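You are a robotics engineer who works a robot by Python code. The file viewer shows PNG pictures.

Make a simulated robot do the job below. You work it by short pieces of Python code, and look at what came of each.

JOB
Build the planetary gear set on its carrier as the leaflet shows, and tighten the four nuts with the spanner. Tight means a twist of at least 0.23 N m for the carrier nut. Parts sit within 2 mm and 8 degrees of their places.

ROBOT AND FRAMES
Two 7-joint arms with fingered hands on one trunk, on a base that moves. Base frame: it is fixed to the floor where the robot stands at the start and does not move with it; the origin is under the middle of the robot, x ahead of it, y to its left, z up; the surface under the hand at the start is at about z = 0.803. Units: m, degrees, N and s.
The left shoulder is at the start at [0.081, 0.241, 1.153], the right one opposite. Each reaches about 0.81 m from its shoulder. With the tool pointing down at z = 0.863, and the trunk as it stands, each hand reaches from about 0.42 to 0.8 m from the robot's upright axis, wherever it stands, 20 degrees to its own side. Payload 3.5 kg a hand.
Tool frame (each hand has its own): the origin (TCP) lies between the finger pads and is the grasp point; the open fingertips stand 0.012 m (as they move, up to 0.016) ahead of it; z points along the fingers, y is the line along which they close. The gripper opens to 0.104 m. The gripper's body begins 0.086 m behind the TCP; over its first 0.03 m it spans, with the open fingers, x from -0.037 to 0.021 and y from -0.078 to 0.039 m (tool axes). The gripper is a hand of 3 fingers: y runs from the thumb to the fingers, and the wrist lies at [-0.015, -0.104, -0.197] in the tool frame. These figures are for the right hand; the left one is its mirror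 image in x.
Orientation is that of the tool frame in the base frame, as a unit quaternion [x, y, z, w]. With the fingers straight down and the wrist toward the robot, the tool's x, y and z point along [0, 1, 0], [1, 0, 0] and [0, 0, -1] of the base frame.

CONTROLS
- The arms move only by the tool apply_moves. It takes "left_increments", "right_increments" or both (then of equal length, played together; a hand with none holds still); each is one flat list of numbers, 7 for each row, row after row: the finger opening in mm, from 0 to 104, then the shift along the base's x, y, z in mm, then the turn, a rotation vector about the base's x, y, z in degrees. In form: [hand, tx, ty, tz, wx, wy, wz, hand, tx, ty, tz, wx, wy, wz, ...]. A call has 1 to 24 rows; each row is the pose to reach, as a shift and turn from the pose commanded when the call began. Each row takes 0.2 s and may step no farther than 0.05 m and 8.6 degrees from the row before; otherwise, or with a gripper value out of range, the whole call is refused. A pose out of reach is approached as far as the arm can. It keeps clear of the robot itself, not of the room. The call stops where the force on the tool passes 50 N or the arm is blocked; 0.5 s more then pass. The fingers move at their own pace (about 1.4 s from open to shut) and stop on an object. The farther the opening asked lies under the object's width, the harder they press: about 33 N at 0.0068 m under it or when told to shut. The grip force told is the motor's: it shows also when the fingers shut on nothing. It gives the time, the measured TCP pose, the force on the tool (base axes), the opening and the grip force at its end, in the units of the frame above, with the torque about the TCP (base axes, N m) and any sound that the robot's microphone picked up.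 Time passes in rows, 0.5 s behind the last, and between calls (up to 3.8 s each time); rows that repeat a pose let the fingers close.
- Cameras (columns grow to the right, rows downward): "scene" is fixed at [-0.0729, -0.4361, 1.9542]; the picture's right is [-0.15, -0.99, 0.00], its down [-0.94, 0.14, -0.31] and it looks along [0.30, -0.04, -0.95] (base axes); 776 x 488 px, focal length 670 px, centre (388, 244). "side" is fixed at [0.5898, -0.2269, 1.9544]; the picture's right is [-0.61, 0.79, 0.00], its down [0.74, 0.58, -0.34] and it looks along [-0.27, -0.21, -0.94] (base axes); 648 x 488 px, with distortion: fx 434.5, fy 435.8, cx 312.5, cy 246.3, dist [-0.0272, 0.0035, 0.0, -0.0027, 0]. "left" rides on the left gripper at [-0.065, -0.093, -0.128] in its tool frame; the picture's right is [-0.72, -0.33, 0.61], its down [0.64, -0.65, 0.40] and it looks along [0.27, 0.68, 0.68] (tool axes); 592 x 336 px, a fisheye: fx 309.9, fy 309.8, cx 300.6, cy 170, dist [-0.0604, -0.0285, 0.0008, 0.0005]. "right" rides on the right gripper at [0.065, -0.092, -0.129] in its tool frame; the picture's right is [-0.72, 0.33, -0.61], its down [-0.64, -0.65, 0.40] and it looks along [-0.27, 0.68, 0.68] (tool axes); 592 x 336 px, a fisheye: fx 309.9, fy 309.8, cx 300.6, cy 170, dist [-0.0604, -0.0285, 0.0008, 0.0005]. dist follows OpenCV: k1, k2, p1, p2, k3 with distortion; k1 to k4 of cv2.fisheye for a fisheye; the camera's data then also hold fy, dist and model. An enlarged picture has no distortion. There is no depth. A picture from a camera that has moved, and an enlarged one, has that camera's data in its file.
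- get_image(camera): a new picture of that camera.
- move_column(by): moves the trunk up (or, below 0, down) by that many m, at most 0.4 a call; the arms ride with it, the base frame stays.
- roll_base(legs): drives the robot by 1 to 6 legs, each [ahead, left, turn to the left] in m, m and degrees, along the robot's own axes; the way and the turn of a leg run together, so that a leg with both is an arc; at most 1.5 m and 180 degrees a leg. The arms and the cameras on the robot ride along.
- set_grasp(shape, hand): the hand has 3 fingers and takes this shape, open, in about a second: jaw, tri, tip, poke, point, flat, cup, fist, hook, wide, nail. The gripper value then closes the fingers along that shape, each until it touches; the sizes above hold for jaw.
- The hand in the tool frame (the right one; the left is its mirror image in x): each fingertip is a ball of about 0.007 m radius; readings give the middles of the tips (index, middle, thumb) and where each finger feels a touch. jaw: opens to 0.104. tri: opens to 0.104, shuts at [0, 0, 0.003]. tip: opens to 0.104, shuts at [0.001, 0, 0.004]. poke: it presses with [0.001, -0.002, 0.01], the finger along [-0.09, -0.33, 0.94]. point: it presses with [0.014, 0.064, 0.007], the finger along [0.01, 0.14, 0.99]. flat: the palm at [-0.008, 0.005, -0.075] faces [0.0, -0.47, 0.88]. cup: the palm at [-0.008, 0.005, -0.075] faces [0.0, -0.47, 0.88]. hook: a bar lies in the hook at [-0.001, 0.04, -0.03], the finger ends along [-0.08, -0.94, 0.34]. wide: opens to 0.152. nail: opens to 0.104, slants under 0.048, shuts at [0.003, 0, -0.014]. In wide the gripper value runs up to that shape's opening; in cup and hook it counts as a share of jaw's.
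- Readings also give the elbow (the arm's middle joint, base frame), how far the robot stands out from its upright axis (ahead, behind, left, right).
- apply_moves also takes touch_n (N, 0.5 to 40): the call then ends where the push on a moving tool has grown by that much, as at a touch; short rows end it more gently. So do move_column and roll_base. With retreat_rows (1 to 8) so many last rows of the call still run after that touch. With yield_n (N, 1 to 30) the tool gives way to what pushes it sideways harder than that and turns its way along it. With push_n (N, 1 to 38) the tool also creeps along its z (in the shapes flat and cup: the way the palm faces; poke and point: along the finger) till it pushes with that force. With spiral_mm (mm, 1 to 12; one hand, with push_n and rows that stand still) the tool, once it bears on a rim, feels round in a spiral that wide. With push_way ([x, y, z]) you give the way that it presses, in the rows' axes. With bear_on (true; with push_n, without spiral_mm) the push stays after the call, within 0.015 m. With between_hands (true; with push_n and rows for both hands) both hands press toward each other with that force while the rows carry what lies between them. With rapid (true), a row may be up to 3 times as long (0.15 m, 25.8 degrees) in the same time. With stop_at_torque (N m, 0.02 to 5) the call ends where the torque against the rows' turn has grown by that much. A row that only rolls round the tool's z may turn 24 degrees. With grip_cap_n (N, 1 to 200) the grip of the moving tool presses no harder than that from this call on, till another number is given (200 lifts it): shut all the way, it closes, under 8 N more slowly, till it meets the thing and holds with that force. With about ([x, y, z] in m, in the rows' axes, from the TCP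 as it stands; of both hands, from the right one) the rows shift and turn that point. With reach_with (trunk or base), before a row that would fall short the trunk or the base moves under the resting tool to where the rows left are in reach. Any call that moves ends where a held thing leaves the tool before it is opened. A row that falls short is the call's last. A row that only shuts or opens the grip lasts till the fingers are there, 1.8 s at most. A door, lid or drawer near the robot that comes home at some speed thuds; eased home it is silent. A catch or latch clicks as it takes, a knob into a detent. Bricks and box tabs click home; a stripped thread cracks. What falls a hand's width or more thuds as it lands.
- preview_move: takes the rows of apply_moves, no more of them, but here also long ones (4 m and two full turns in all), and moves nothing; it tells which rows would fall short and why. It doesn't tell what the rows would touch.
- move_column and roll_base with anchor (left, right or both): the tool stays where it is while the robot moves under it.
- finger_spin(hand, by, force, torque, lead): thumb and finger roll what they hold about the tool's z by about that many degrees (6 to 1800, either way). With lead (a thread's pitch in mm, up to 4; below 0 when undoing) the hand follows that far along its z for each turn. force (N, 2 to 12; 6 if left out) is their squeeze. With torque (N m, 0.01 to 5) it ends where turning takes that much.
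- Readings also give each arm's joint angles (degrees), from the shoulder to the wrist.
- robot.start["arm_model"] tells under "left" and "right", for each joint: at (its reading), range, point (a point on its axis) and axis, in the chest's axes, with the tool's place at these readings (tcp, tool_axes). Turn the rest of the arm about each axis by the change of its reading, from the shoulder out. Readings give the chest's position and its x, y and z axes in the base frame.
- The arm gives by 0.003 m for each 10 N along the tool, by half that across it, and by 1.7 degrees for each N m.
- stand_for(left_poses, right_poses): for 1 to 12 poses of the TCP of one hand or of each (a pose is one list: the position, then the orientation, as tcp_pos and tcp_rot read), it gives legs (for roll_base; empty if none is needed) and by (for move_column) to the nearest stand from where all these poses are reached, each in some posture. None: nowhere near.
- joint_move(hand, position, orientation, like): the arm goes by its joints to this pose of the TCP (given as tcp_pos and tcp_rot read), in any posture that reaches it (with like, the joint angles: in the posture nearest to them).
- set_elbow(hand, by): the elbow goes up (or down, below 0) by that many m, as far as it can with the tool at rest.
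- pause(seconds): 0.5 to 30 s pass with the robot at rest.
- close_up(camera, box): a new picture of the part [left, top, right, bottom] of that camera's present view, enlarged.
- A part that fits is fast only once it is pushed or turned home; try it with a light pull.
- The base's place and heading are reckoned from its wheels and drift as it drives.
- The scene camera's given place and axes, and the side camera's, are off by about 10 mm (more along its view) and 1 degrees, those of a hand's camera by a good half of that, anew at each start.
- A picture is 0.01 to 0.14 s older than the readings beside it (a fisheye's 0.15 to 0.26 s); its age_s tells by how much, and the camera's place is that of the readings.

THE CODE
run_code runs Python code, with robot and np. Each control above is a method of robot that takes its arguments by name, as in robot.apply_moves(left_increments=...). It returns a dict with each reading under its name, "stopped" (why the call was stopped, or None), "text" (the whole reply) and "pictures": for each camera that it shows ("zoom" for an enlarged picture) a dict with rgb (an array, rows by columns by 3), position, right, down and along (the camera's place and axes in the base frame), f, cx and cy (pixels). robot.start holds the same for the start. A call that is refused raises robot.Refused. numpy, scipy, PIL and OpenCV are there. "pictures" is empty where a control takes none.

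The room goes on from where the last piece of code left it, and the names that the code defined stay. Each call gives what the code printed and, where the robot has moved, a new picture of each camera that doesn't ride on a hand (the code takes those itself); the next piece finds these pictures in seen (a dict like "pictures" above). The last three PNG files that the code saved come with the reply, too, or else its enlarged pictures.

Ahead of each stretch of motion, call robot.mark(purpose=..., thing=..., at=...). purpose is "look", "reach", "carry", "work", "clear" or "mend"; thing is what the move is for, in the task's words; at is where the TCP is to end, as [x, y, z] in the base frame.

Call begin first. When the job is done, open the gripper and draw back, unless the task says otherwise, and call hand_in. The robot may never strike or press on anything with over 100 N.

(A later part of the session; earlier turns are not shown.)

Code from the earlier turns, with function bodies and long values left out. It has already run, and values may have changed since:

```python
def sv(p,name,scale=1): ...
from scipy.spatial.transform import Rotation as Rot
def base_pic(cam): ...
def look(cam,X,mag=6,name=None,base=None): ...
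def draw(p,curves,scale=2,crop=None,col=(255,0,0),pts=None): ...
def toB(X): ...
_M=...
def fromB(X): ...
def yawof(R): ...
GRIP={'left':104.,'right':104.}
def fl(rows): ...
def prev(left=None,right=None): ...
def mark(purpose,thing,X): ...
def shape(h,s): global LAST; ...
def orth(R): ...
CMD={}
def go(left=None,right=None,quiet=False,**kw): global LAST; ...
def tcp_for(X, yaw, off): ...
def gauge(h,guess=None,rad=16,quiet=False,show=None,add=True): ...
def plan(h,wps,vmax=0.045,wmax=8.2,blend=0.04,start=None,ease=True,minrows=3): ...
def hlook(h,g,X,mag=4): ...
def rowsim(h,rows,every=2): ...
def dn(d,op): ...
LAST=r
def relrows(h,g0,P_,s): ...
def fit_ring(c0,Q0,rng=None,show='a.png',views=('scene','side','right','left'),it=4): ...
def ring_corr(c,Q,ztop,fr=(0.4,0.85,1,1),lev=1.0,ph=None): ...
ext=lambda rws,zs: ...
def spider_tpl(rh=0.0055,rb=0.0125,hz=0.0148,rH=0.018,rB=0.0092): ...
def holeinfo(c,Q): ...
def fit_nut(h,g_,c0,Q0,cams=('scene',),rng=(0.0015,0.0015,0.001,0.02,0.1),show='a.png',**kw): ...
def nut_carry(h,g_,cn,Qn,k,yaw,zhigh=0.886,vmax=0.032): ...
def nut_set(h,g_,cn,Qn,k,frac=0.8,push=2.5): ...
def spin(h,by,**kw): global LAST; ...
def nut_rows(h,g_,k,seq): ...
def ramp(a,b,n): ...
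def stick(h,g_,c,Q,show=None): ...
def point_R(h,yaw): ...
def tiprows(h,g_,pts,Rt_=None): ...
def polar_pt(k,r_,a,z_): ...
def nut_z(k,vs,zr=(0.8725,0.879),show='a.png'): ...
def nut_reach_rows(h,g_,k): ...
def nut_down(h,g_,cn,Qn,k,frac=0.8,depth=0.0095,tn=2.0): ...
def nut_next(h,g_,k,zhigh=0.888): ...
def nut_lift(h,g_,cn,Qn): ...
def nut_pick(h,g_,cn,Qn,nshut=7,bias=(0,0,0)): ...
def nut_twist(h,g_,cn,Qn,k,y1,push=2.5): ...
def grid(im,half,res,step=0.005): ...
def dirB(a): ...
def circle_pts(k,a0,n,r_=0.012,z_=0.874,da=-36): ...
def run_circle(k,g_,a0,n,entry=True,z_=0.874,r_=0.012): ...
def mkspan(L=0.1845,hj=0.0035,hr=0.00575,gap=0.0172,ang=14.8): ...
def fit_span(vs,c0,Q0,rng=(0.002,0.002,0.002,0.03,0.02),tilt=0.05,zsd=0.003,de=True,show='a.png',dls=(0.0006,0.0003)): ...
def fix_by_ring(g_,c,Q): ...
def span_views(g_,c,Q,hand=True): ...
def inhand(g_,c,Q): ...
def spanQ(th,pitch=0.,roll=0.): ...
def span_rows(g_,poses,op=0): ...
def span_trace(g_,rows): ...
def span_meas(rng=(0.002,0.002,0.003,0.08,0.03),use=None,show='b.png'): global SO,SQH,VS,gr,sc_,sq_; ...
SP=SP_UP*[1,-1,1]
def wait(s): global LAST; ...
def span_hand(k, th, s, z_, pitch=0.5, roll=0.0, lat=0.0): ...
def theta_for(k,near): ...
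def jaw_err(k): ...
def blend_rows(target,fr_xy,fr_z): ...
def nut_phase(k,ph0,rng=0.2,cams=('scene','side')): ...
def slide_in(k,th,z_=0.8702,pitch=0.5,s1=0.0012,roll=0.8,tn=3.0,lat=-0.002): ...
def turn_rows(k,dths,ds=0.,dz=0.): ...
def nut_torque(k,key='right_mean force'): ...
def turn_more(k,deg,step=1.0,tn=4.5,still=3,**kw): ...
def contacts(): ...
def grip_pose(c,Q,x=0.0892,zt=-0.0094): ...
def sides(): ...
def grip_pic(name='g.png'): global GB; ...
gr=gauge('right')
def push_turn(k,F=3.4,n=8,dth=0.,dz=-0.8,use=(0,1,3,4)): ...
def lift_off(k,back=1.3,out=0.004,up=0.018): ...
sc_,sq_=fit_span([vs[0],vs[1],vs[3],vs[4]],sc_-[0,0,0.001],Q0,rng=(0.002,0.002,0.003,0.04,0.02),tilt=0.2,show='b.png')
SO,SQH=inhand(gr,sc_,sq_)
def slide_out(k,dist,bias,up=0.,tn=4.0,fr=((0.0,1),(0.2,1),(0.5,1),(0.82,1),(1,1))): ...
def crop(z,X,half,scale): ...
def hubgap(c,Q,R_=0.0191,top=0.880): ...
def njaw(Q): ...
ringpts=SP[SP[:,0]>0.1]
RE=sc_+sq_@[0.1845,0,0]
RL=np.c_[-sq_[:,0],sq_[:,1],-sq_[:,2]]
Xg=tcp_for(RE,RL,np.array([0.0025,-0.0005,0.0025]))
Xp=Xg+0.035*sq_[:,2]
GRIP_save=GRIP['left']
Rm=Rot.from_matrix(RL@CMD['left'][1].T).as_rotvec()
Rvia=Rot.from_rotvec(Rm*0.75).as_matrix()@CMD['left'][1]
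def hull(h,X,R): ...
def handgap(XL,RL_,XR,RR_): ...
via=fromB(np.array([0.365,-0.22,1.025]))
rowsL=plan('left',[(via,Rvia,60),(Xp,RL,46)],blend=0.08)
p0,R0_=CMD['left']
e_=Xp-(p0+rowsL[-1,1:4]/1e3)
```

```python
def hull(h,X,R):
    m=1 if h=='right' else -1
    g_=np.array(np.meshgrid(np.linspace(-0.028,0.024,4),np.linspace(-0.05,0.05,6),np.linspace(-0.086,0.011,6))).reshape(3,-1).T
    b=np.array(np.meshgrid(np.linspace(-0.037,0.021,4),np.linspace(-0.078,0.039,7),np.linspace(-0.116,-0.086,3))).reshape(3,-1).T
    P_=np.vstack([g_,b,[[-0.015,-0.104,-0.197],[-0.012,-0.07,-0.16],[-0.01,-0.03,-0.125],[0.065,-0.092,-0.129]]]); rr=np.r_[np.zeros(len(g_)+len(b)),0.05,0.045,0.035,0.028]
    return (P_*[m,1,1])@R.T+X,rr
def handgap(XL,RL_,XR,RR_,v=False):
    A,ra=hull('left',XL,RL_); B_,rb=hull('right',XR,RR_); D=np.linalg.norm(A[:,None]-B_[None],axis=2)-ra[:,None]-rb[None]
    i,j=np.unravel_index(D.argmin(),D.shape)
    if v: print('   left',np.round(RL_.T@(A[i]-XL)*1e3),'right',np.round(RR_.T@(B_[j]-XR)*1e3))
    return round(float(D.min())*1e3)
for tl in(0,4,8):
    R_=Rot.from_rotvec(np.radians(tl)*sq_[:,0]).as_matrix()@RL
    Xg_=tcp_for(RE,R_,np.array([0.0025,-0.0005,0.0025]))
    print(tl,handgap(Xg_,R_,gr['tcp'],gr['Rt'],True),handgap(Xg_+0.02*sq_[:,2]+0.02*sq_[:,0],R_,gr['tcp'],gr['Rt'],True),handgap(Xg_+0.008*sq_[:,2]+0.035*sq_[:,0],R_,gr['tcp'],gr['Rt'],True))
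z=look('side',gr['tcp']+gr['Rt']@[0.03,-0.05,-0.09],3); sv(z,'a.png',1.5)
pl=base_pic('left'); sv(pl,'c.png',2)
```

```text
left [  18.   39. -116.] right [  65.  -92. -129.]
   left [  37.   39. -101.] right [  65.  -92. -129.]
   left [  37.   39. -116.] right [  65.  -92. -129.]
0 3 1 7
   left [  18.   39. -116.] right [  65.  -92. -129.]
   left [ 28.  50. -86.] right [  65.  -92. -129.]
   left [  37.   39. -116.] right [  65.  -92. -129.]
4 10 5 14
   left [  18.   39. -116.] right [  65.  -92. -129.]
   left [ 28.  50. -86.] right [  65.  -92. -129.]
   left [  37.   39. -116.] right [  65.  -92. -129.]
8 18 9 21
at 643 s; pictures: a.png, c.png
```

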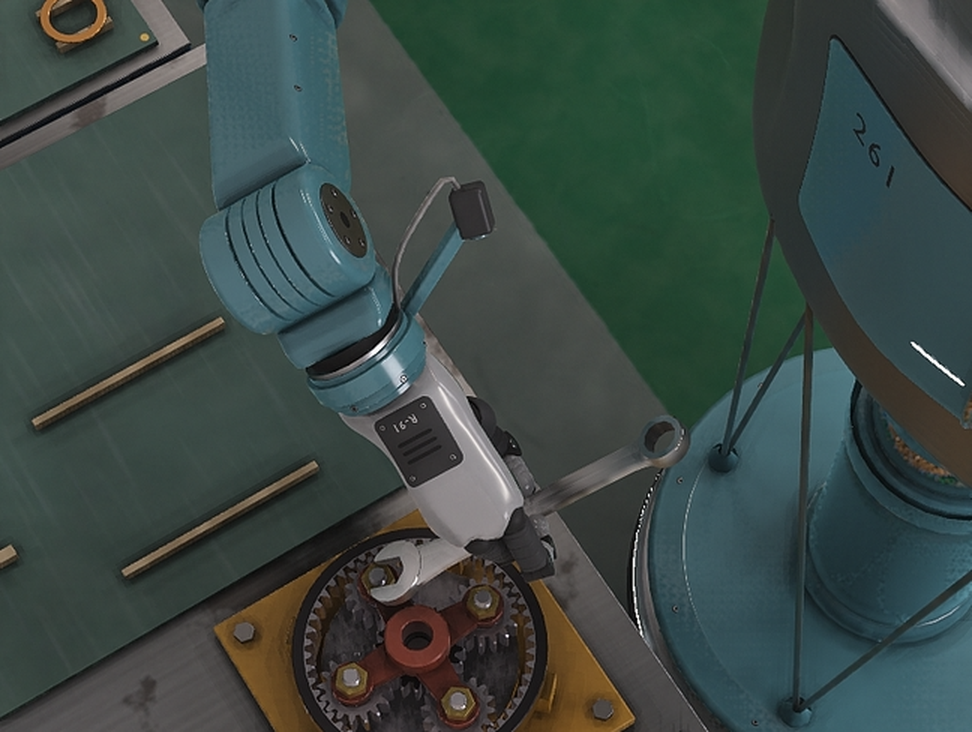

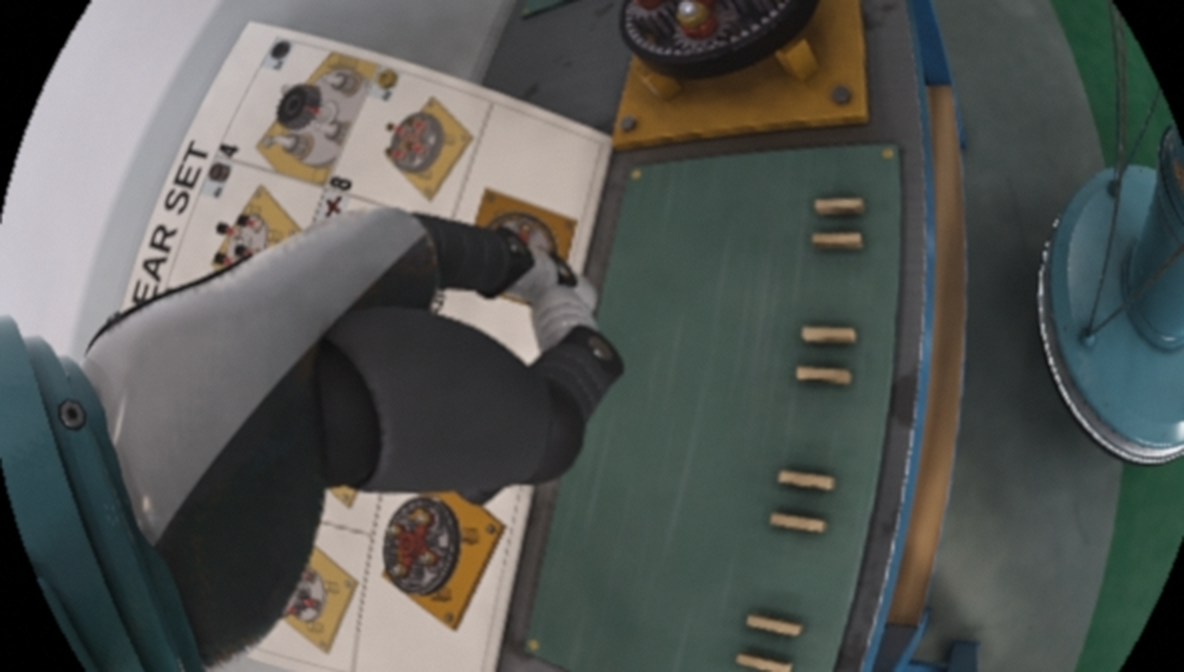

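```python
RL=Rot.from_rotvec(np.radians(8)*sq_[:,1]).as_matrix()@Rot.from_rotvec(np.radians(4)*sq_[:,0]).as_matrix()@np.c_[-sq_[:,0],sq_[:,1],-sq_[:,2]]
print('tool z in B',np.round(toB(RL[:,2]),2),'spanner -z',np.round(toB(-sq_[:,2]),2))
Xg=tcp_for(RE,RL,np.array([0.0025,-0.0005,0.0025])); Xp=Xg+0.018*sq_[:,2]+0.036*sq_[:,0]
Rm=Rot.from_matrix(RL@CMD['left'][1].T).as_rotvec(); Rvia=Rot.from_rotvec(Rm*0.8).as_matrix()@CMD['left'][1]
GRIP['left']=104.
via=fromB(np.array([0.335,-0.22,1.015]))
rowsL=plan('left',[(via,Rvia,56),(Xp,RL,46)],blend=0.08); GRIP['left']=GRIP_save
p0,R0_=CMD['left']; e_=Xp-(p0+rowsL[-1,1:4]/1e3)
print([handgap(p0+e_+r_[1:4]/1e3,Rot.from_rotvec(np.radians(r_[4:])).as_matrix()@R0_,gr['tcp'],gr['Rt']) for r_ in rowsL],handgap(Xg,RL,gr['tcp'],gr['Rt']))
rowsim('left',rowsL,4); txt=robot.preview_move(left_increments=fl(rowsL))['text']; print(txt, np.round(toB(Xp)*1e3))
```

```text
tool z in B [-0.32  0.27 -0.91] spanner -z [-0.41  0.37 -0.83]
[223, 195, 166, 142, 123, 96, 75, 74, 60, 35, 25, 23] 9
   [100  82 -86 120  99 -67 -13] [0.14 0.17 1.16] 0.0
   [103  65 -83 121 115 -78 -19] [0.23 0.14 1.17] 0.0
   [103  32 -83 113 125 -79 -20] [0.35 0.02 1.17] 0.0
   [102  23 -84 107 126 -79 -20] [ 0.37 -0.03  1.17] 0.0
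every row is in reach
left fingertips at the last pose, as now bent (base frame): [[0.126, -0.458, 1.014], [0.201, -0.441, 1.067], [0.15, -0.442, 1.044]] [ 314. -339. 1013.]
at 643 s; pictures: scene, side
```

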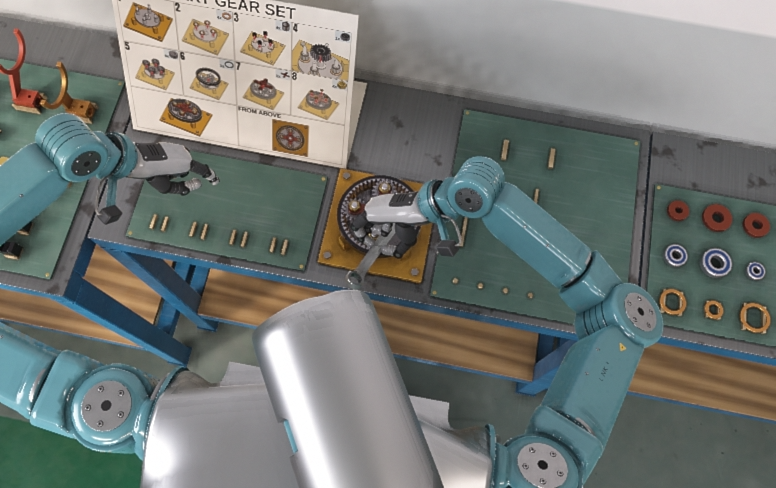

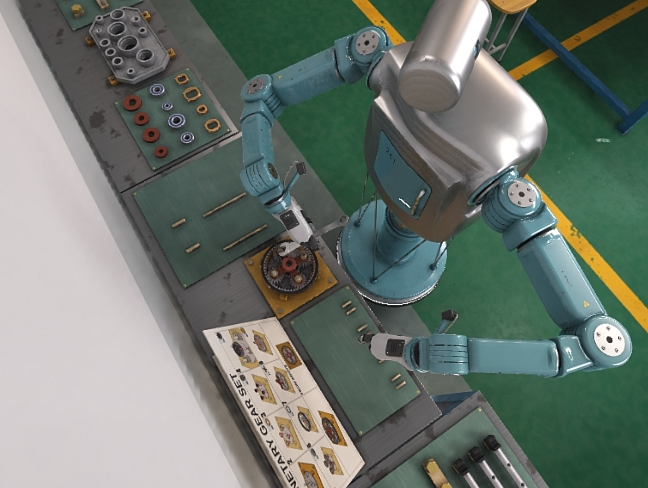

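```python
mark('mend','spanner',Xp); shape('left','jaw')
rowsL=plan('left',[(via,Rvia,56),(Xp,RL,46)],blend=0.08)
go(left=rowsL); print(LAST['left_fingertips']); contacts()
gl=gauge('left')
zl=hlook('left',gl,RE,4); sv(zl,'c.png',1.5)
span_meas(rng=(0.002,0.002,0.002,0.04,0.04),use=[1,3,4]); jaw_err('R'); print(njaw(sq_)); sides()
```

```text
left t=644.3 B=[430.  -25.  959.8] yaw=-45.0 tilt=[6.  5.5] F=[-0.   0.3  0.2] T=[ 0.   -0.01  0.04] open=96.2 gf=0.1 q=[99.8, 83.4, -86.2, 118.7, 97.1, -65.0, -11.8]
  > right_touch: [[0.0034, 0.0081, -0.0123], -, [0.0002, -0.0087, -0.007]]
[[-0.0056, 0.0584, 0.0027], [0.0113, 0.0544, 0.0046], [-0.0004, -0.0551, 0.0035]]
  read-cmd [ 0.  2. -1.]
left t=647.4 B=[ 313.9 -337.3 1011.8] yaw=-112.5 tilt=[16.5 18.7] F=[-0.6  0.1 -0.7] T=[0.01 0.01 0.02] open=45.8 gf=0.1 q=[102.0, 22.8, -83.5, 107.3, 126.0, -79.3, -20.3]
  > right_touch: [[0.0028, 0.0082, -0.0113], -, [-0.0002, -0.0089, -0.0071]]
  > left joints allow a turn about the tool's z of: [90.0, -200.0]
[[-0.0058, 0.0304, 0.0042], [0.0109, 0.0298, 0.004], [0.0005, -0.0308, 0.0028]]
  tips [[2.2, 12.5, -13.0], [2.4, -15.3, -15.4]] touch [[2.8, 8.2, -11.3], None, [-0.2, -8.9, -7.1]]
 gauge {'scene': 3, 'side': 0} rms px 0.28 TRUE [ 312.12 -338.29 1011.92] yaw -112.49 | -read [ 1.8 -4.5 -3.6] -fk [ 2.8 -3.3 -2.8] -cmd [ 1.8 -2.6 -4.6]
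 gauge {'scene': 4, 'side': 4} rms px 0.17 TRUE [ 409.27 -361.66  920.44] yaw 75.94 | -read [ 1.5 -6.3 -3.5] -fk [ 1.4 -5.9 -3.1] -cmd [ 1.7 -6.1 -3. ]
 span jaw B [ 488.8  -386.72  880.98] ring [ 337.7 -343.9  977.7] theta 164.17 pitch 30.05 roll -11.85 [73, 8, 65] 0.094
 in hand: jaw [-92.    -6.66   1.32] x [ 0.991   0.0485 -0.1246] y [ 0.0748 -0.9736  0.2159]
  jaw vs R: theta 164.17 short 10.36 lat 0.27 z 880.98
(np.float64(159.03), np.float64(3.8))
  grip at x 93.3; mid-plane in tool z: centre -10.31 index side -12.14 thumb side -8.47
at 647 s; pictures: scene, side, c.png, b.png
```

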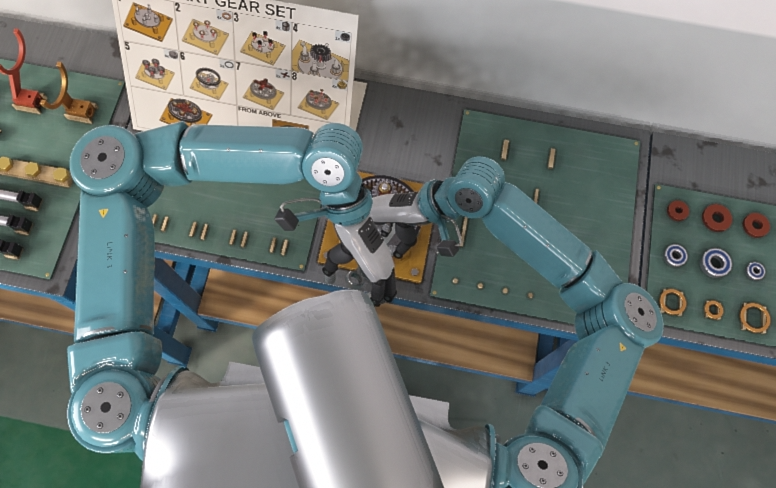

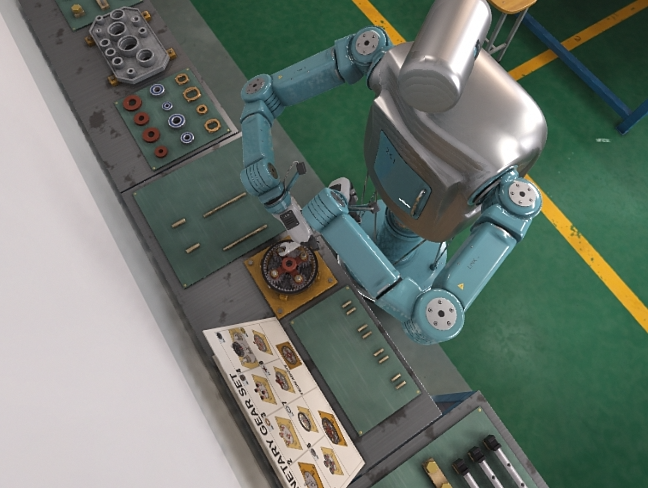

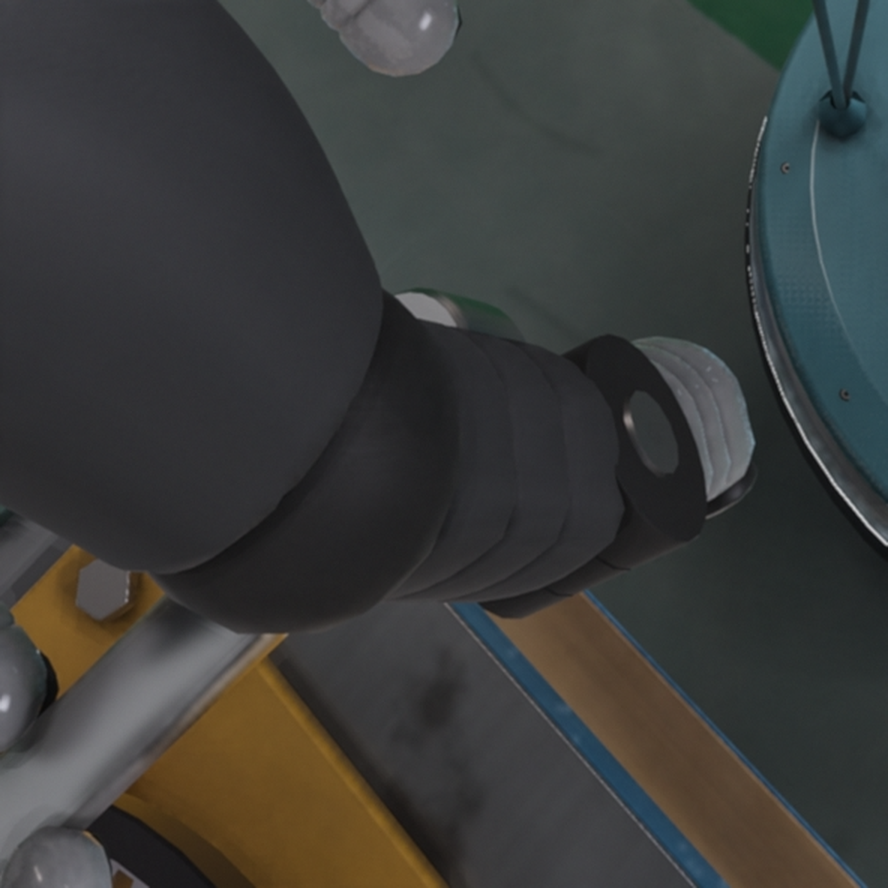

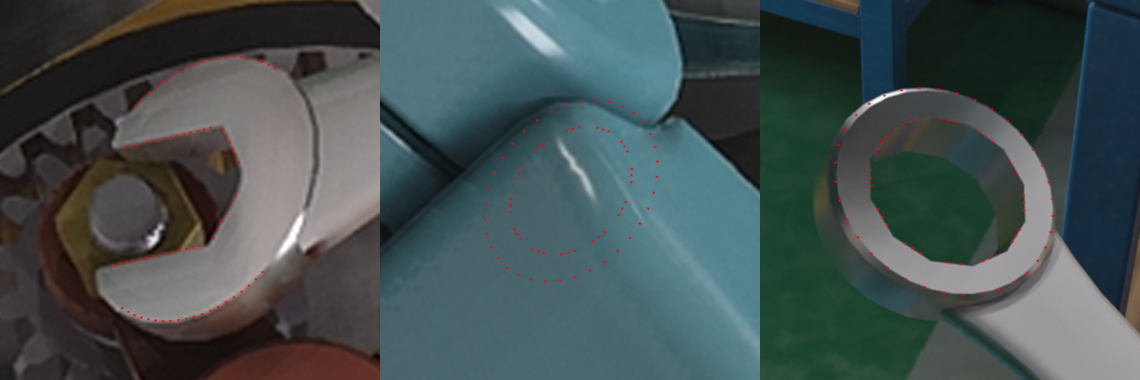

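```python
RE=fromB(np.array([0.3374,-0.3420,0.9763]))
Xg=tcp_for(RE,gl['Rt'],np.array([0.0025,-0.0003,0.0025]))
d=Xg-gl['tcp']; print(np.round(sq_.T@d*1e3,1))
dz_=sq_[:,2]*(d@sq_[:,2]); dx_=d-dz_
rows=np.array([[o,*((dx_*a+dz_*b)*1e3),0,0,0] for o,a,b in[(46,0.2,0.15),(44,0.55,0.45),(42,0.85,0.75),(41,0.98,0.95),(40,1,1)]])
mark('mend','spanner',Xg); go(left=rows,touch_n=3.0); print(LAST['left_fingertips'])
gl=gauge('left'); gr=gauge('right')
def tipsL(g_): return np.array(LAST['left_fingertips'])@g_['Rt'].T+g_['tcp']
def circ(X,r,n_,N=60):
    a=np.linspace(0,2*np.pi,N); e1=np.cross(n_,[0.3,0.5,0.81]); e1/=np.linalg.norm(e1); e2=np.cross(n_,e1); e2/=np.linalg.norm(e2); return X+r*(np.outer(np.cos(a),e1)+np.outer(np.sin(a),e2))
def ringpic():
    ims=[]
    for h,g_ in(('left',gl),('right',gr)):
        z=hlook(h,g_,RE,3.2); cs=[circ(RE+0.00575*sq_[:,2],0.0132,sq_[:,2]),circ(RE+0.00575*sq_[:,2],0.0093,sq_[:,2])]+[circ(t,0.007,t-z['position']) for t in tipsL(gl)]
        ims.append(draw(z,cs,1.4))
    sv(np.hstack(ims),'a.png')
ringpic()
```

```text
[-37.4   1.  -15.2]
  read-cmd [-1.6  0.4  0.7]
left t=649.5 B=[ 335.9 -342.9  981.2] yaw=-112.5 tilt=[16.5 18.7] F=[0.5 0.3 0. ] T=[ 0.   -0.03  0.  ] open=40.4 gf=0.0 q=[98.6, 21.0, -85.3, 101.5, 122.8, -79.9, -25.1]
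  > right_touch: [[0.003, 0.0086, -0.0124], -, [-0.0012, -0.0087, -0.0075]]
  > left joints allow a turn about the tool's z of: [70.0, -180.0]
[[-0.0052, 0.0274, 0.0041], [0.0108, 0.027, 0.0037], [0.0005, -0.0276, 0.0033]]
 gauge {'scene': 4, 'side': 1} rms px 0.29 TRUE [ 335.91 -343.89  980.99] yaw -112.46 | -read [ 3.4 -4.6 -3.8] -fk [ 2.1 -3.6 -3.6] -cmd [ 1.8 -4.2 -3.1]
 gauge {'scene': 4, 'side': 3} rms px 0.11 TRUE [ 409.17 -361.73  920.49] yaw 75.92 | -read [ 1.5 -6.3 -3.5] -fk [ 1.6 -6.1 -3.1] -cmd [ 1.5 -6.2 -3. ]
at 650 s; pictures: scene, side, a.png
```

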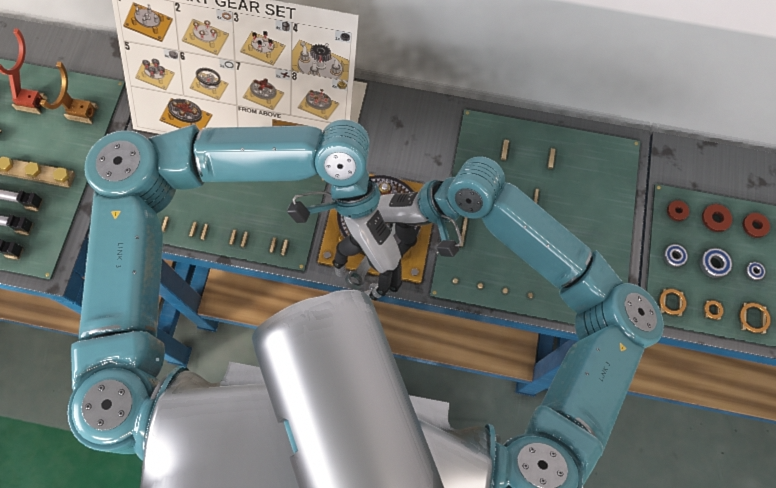

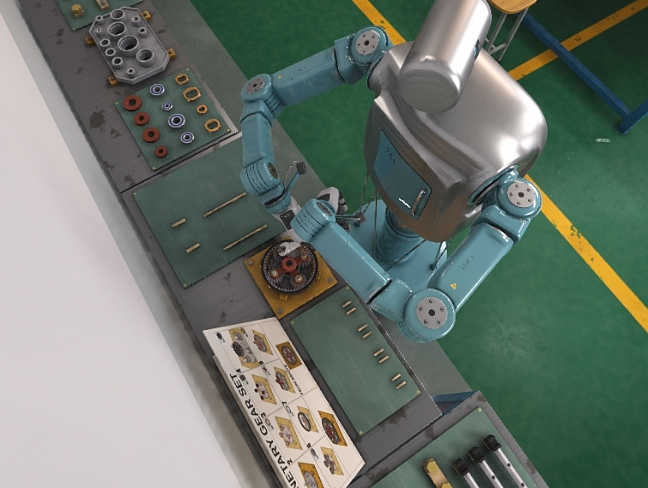

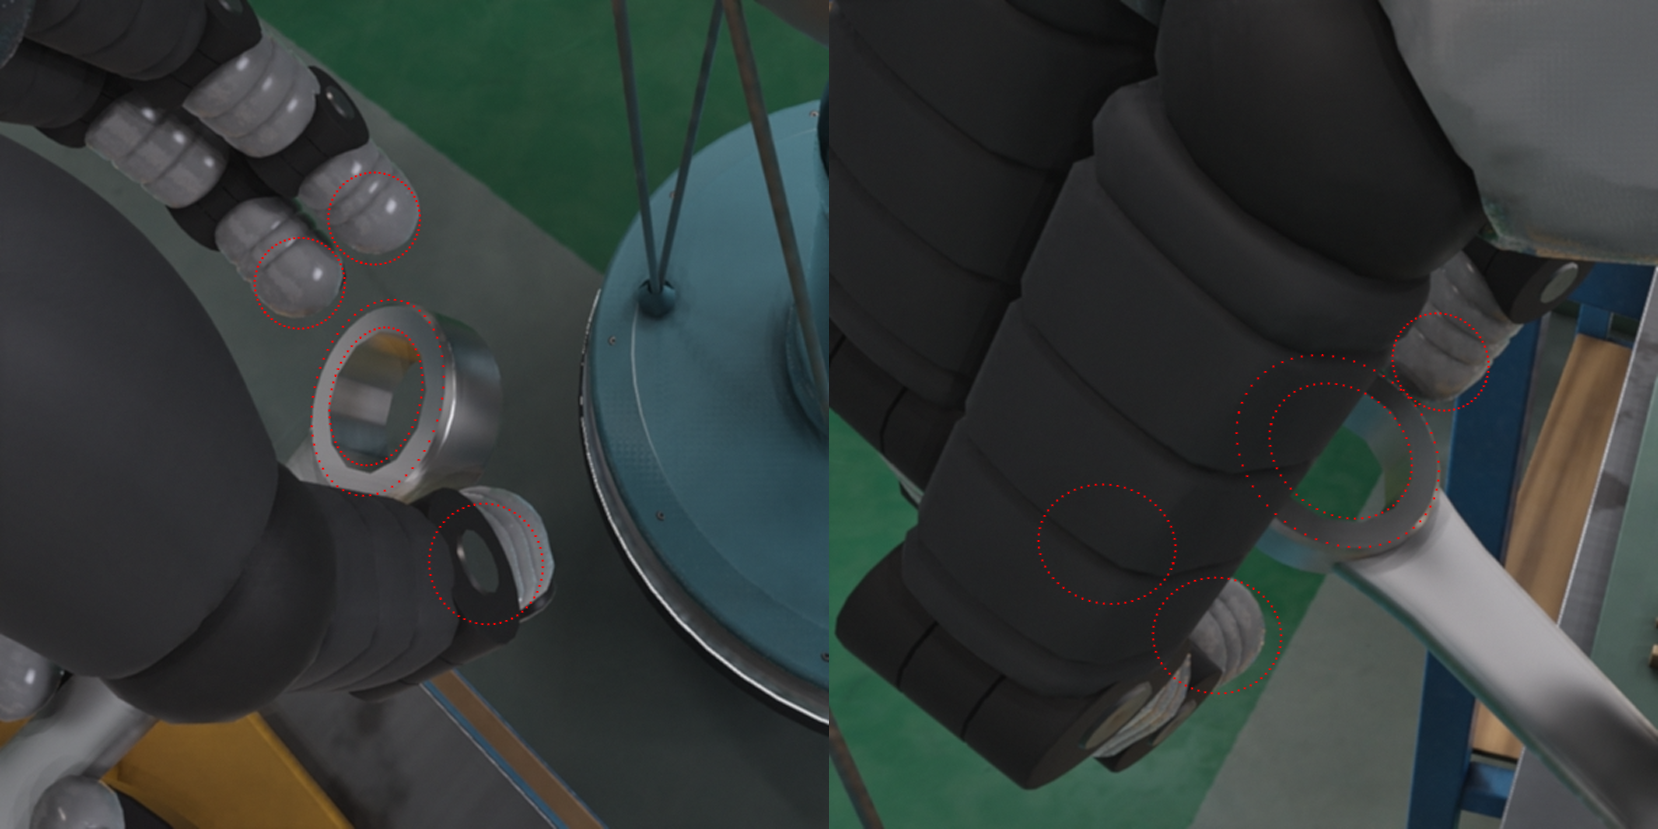

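```python
print('ring in left tool',np.round(gl['Rt'].T@(RE-gl['tcp'])*1e3,2))
vs=[(look('side',sc_+sq_@[0.003,0,0.003]),'jaw'),(hlook('left',gl,RE+0.005*sq_[:,2],5),'ring'),(hlook('right',gr,RE+0.005*sq_[:,2],5),'ring'),(look('scene',RE),'ring')]
ex=(RE-sc_)/np.linalg.norm(RE-sc_); Q0=orth(np.c_[ex,sq_[:,1],np.cross(ex,sq_[:,1])])
c,Q=fit_span(vs,sc_,Q0,rng=(0.001,0.001,0.001,0.015,0.015),tilt=0.1,show='b.png')
RE2=c+Q@[0.1845,0,0]; print('ring in left tool',np.round(gl['Rt'].T@(RE2-gl['tcp'])*1e3,2), 'axes',np.round(gl['Rt'].T@Q,3).tolist()); inhand(gr,c,Q); print(njaw(Q))
```

```text
ring in left tool [ 2.59 -1.62  4.3 ]
 span jaw B [ 488.76 -386.94  879.8 ] ring [ 337.7 -341.6  975.5] theta 163.31 pitch 29.72 roll -11.64 [75, 51, 23, 48] 0.116
ring in left tool [ 3.03 -1.94  5.04] axes [[-0.99, 0.002, 0.141], [0.011, 0.998, 0.065], [-0.141, 0.066, -0.988]]
 in hand: jaw [-92.59  -6.82   2.45] x [ 0.9911  0.0611 -0.1181] y [ 0.0857 -0.9725  0.2166]
(np.float64(158.36), np.float64(3.68))
at 650 s; pictures: b.png
```

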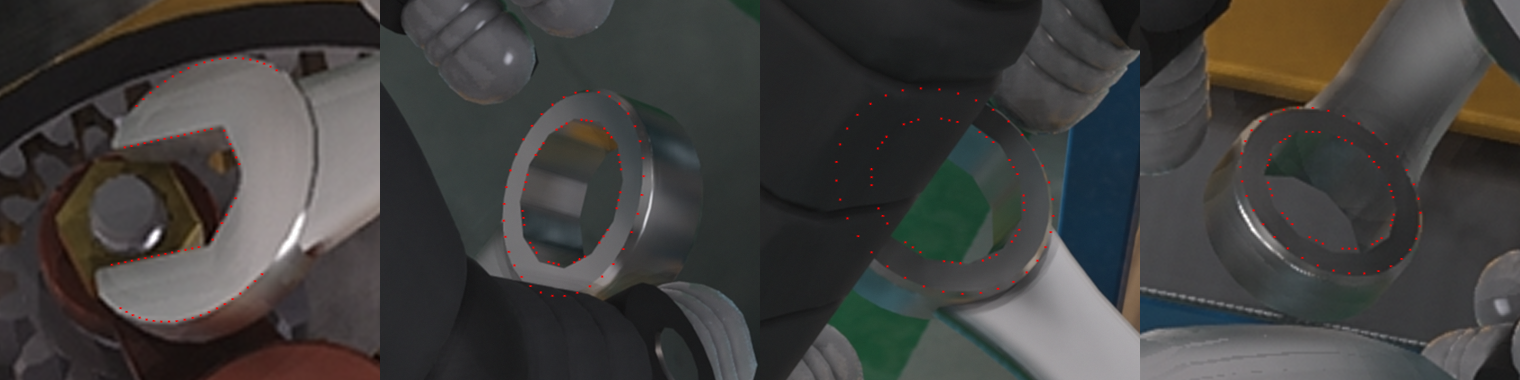

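```python
d=gl['Rt']@np.array([0.0,-2.4,2.0])
rows=np.array([[36,*(d*0.6),0,0,0],[33,*d,0,0,0],[0,*d,0,0,0]])
mark('mend','spanner',gl['tcp']+d/1e3); go(left=rows,grip_cap_n=7); print(LAST['text'])
```

```text
read-cmd [-0.8  0.2  1.8]
left t=651.5 B=[ 337.  -340.3  980.8] yaw=-112.5 tilt=[16.5 18.7] F=[-0.5  0.3  0. ] T=[ 0.02  0.02 -0.02] open=21.9 gf=6.9 q=[98.3, 21.6, -85.3, 101.8, 122.6, -80.0, -25.5]
  > left_touch: [[-0.0029, 0.0129, 0.0028], [0.0105, 0.0125, 0.0025], [-0.0001, -0.0129, 0.0028]]
  > right_touch: [[0.0034, 0.008, -0.0126], -, [-0.0014, -0.0085, -0.007]]
  > left joints allow a turn about the tool's z of: [70.0, -180.0]
clock: 651.5
left_tcp_pos: [0.2, -0.4297, 0.9844]
left_tcp_rot: [0.916, -0.338, -0.165, -0.139]
left_wrist_force: [-0.4, 0.5, 0.0]
left_ft_torque: [0.02, 0.01, -0.02]
left_opening: 0.0219
left_finger_force: 6.9
left_shape: jaw
left_fingertips: [[-0.0061, 0.0171, 0.0042], [0.0107, 0.0184, 0.0049], [0.0003, -0.0162, 0.0031]]
left_touch: [[-0.0029, 0.0129, 0.0028], [0.0105, 0.0125, 0.0025], [-0.0001, -0.0129, 0.0028]]
left_joint angles: [98.3, 21.6, -85.3, 101.8, 122.6, -80.0, -25.5]
left_elbow: [0.3391, -0.1543, 1.1497]
right_tcp_pos: [0.2632, -0.4726, 0.924]
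right_tcp_rot: [0.281, 0.936, 0.081, -0.196]
right_wrist_force: [-0.8, -0.2, -1.8]
right_ft_torque: [-0.01, 0.02, -0.07]
right_opening: 0.0098
right_finger_force: 12.4
right_shape: nail
right_fingertips: [[0.0022, 0.0125, -0.013], [-0.0076, -0.0036, -0.0582], [0.0024, -0.0153, -0.0154]]
right_touch: [[0.0034, 0.008, -0.0126], -, [-0.0014, -0.0085, -0.007]]
right_joint angles: [69.5, 29.1, -62.6, 103.2, 94.2, -69.8, -3.9]
right_elbow: [0.0724, -0.7959, 1.0283]
left joints allow a turn about the tool's z of: [70.0, -180.0]
trunk travel left (down, up): [-0.253, 0.502]
robot x, y, heading: [-0.124, -0.3384, -18.8]
stands out: [0.52, 0.24, 0.381, 0.436]
chest position: [-0.0619, -0.363, 1.1577]
chest axes: [[0.9331, -0.3175, -0.1687], [0.3221, 0.9467, 0.0001], [0.1597, -0.0544, 0.9857]]
at 652 s; pictures: scene, side
```

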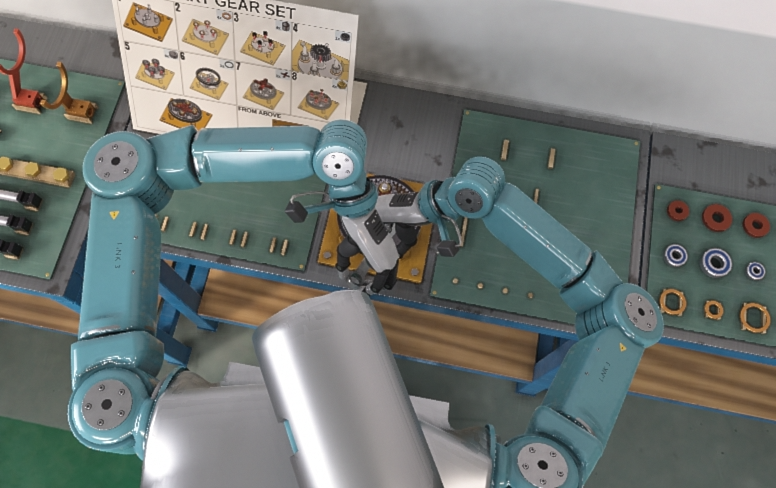

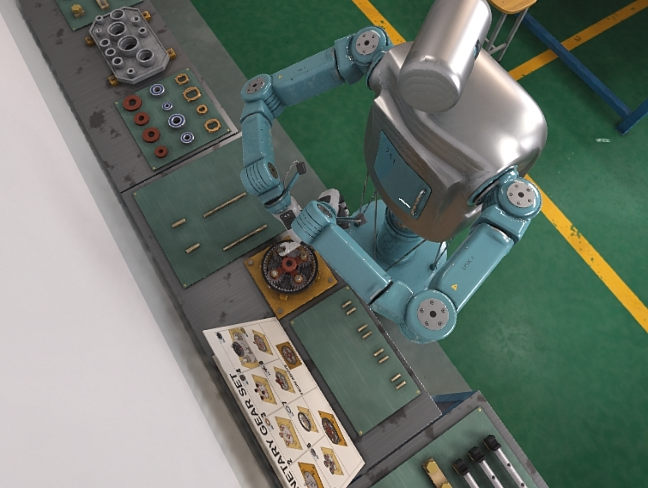

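```python
gl=gauge('left'); gr=gauge('right'); sq_=Q; sc_=c; RE=RE2; ringpic()
z=look('scene',RE,6); sv(z,'c.png',1.5)
```

```text
gauge {'scene': 4, 'side': 0} rms px 0.2 TRUE [ 336.49 -340.55  978.98] yaw -112.46 | -read [ 2.9 -3.9 -5.4] -fk [ 2.  -3.6 -3.7] -cmd [ 2.1 -3.6 -3.6]
 gauge {'scene': 3, 'side': 3} rms px 0.1 TRUE [ 409.09 -361.92  920.52] yaw 75.94 | -read [ 1.5 -6.3 -3.5] -fk [ 1.4 -5.6 -3.1] -cmd [ 1.5 -6.4 -3. ]
at 652 s; pictures: a.png, c.png
```

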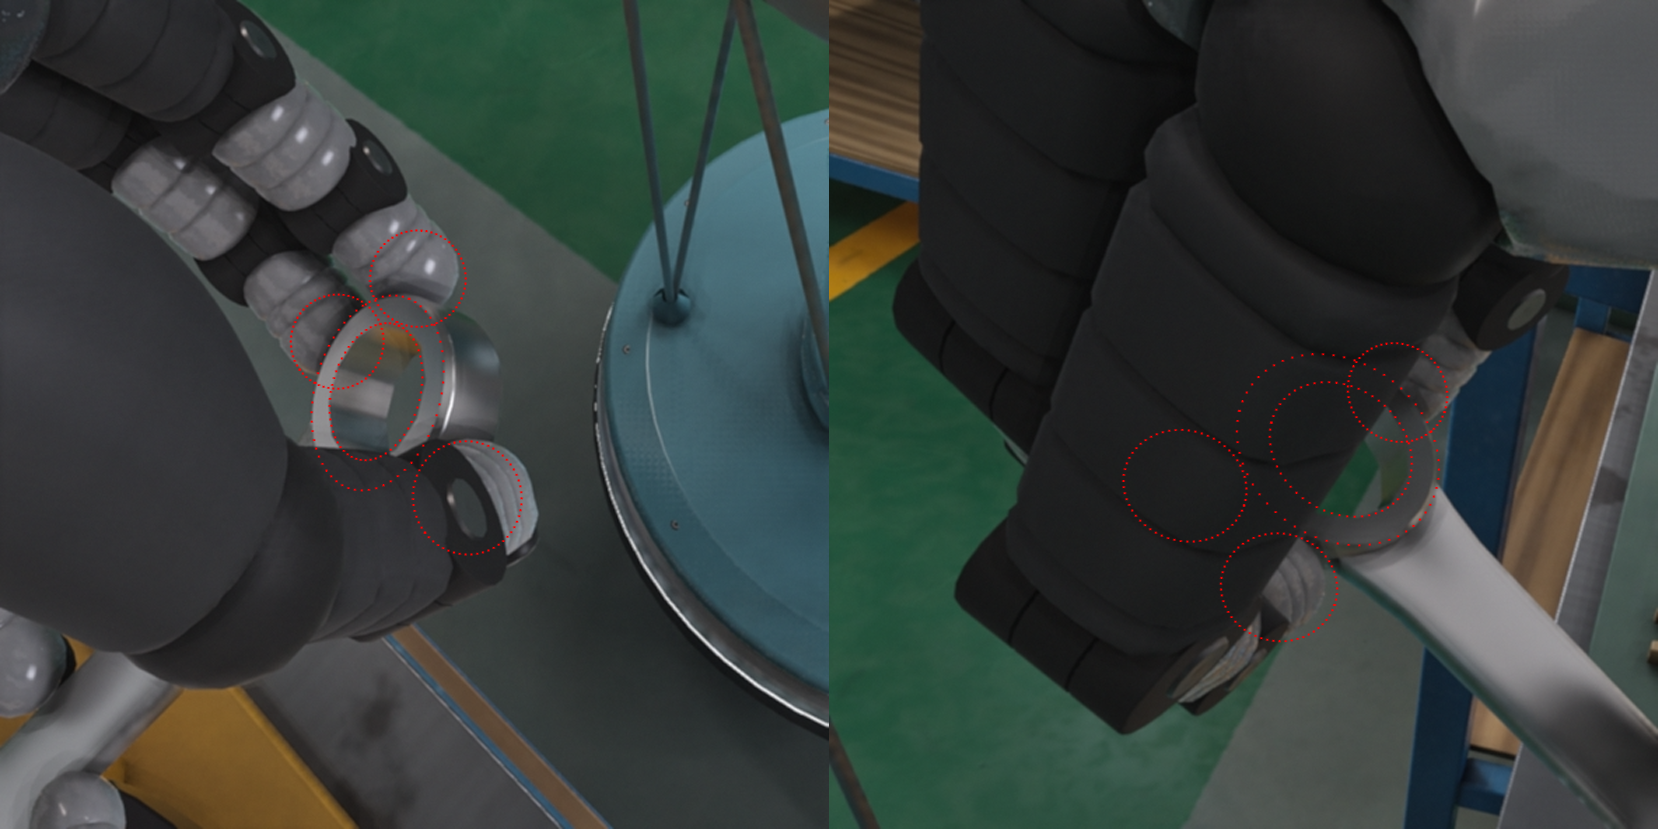

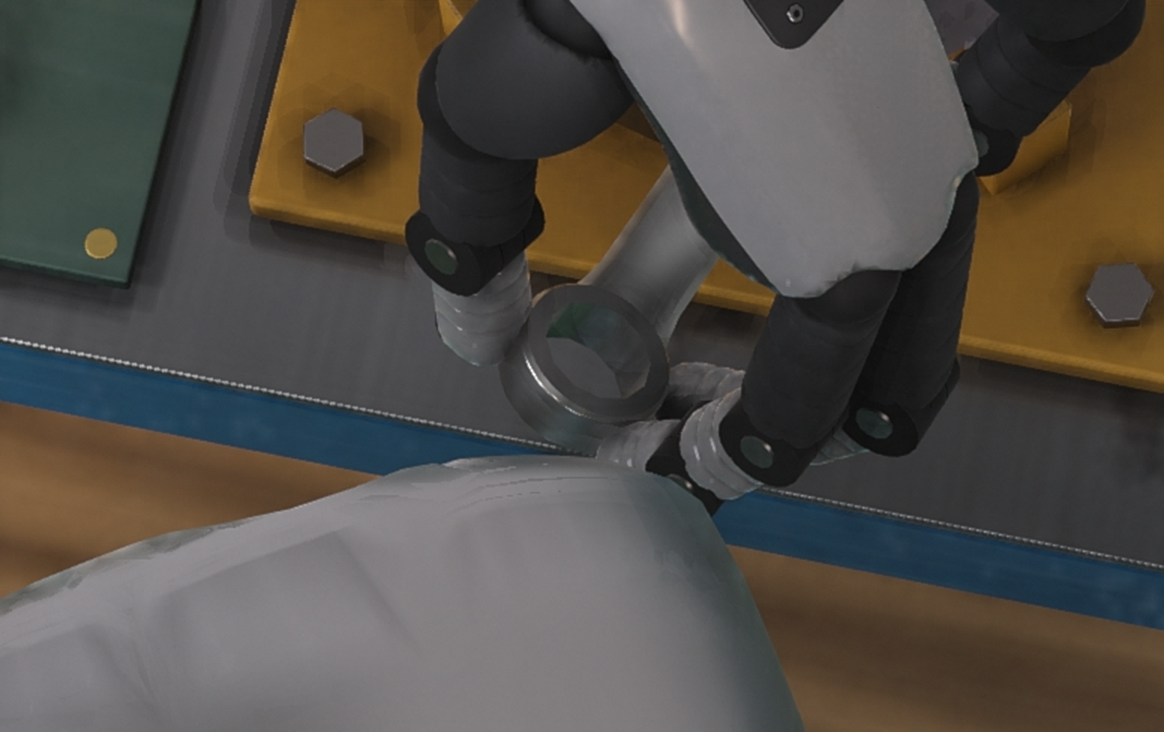

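```python
Xn,Rn=grip_pose(sc_,sq_,x=0.0885,zt=-0.0105)
rw=span_rows(gr,[(Xn,Rn)],op=23)[0]; print(np.round(rw,1), handgap(gl['tcp'],gl['Rt'],Xn,Rn))
rows=np.array([[23,0,0,0,0,0,0]]+[[23,*(rw[1:]*f)] for f in(0.25,0.65,0.92,1)])
rowsim('right',rows,4)
mark('mend','spanner',Xn); go(right=rows); contacts(); print(LAST['left_touch'],LAST['left_wrist_force'])
gl=gauge('left'); gr=gauge('right')
def meas2(rng=(0.002,0.002,0.006,0.05,0.08),c0=None,Q0=None,use=(0,1,2,3,4)):
    global sc_,sq_,SO,SQH,RE
    c0=sc_ if c0 is None else c0; Q0=sq_ if Q0 is None else Q0
    J_=c0+Q0@[0.003,0,0.003]; E_=c0+Q0@[0.1845,0,0.005]
    mk=[lambda:(look('side',J_),'jaw'),lambda:(hlook('right',gr,J_,5),'jaw'),lambda:(hlook('left',gl,E_,5),'ring'),lambda:(hlook('right',gr,E_,5),'ring'),lambda:(look('scene',E_),'ring'),lambda:(look('scene',J_),'jaw')]
    sc_,sq_=fit_span([mk[i]() for i in use],c0,Q0,rng=rng,tilt=0.1,show='b.png'); SO,SQH=inhand(gr,sc_,sq_); RE=sc_+sq_@[0.1845,0,0]
    print(' ring in left tool',np.round(gl['Rt'].T@(RE-gl['tcp'])*1e3,2),'jaw eff',njaw(sq_)); sides()
meas2(); jaw_err('R'); grip_pic()
```

```text
[23.   4.1  0.2 -3.6 11.4  0.5 -8.5] 28
   [ 69  29 -63 103  94 -70  -4] [ 0.34 -0.72  1.03] 0.0
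   [ 61  34 -58 105  97 -60  -4] [ 0.31 -0.75  1.  ] 0.0
  read-cmd [-0.9  0.2  2.1]
right t=653.8 B=[ 412.3 -360.1  918.6] yaw=66.6 tilt=[22.5 24.6] F=[ 0.6 -0.7  0.1] T=[-0.02 -0.03 -0.01] open=24.2 gf=0.0 q=[60.8, 33.6, -57.8, 105.6, 96.2, -59.8, -4.0]
  > left_touch: [[-0.0032, 0.0138, 0.0042], [0.011, 0.0133, 0.0025], [0.0002, -0.0111, 0.0029]]
  > right joints allow a turn about the tool's z of: [80.0, -150.0]
  tips [[1.5, 19.6, -13.9], [1.4, -19.7, -14.9]] touch [None, None, None]
[[-0.0032, 0.0138, 0.0042], [0.011, 0.0133, 0.0025], [0.0002, -0.0111, 0.0029]] [0.0, -0.9, -0.5]
 gauge {'scene': 3, 'side': 0} rms px 0.26 TRUE [ 336.58 -340.39  978.44] yaw -112.47 | -read [ 3.  -3.8 -5.9] -fk [ 2.4 -3.6 -3.8] -cmd [ 2.2 -3.5 -4.2]
 gauge {'scene': 3, 'side': 4} rms px 0.2 TRUE [ 412.49 -359.    917.4 ] yaw 66.67 | -read [ 2.  -5.3 -4.6] -fk [ 1.5 -5.3 -3.5] -cmd [ 1.  -5.  -2.5]
 span jaw B [ 488.99 -386.63  880.67] ring [ 337.4 -341.9  975.9] theta 163.56 pitch 29.57 roll -12.73 [58, 61, 15, 30, 59] 0.092
 in hand: jaw [-88.51  -2.25 -11.26] x [ 1.     -0.0014 -0.    ] y [-0.0014 -0.9994  0.0348]
 ring in left tool [2.2  1.43 1.62] jaw eff (np.float64(157.93), np.float64(4.78))
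  grip at x 89.0; mid-plane in tool z: centre -11.27 index side -11.56 thumb side -10.97
  jaw vs R: theta 163.56 short 10.25 lat 0.33 z 880.67
at 654 s; pictures: scene, side, b.png, g.png
```

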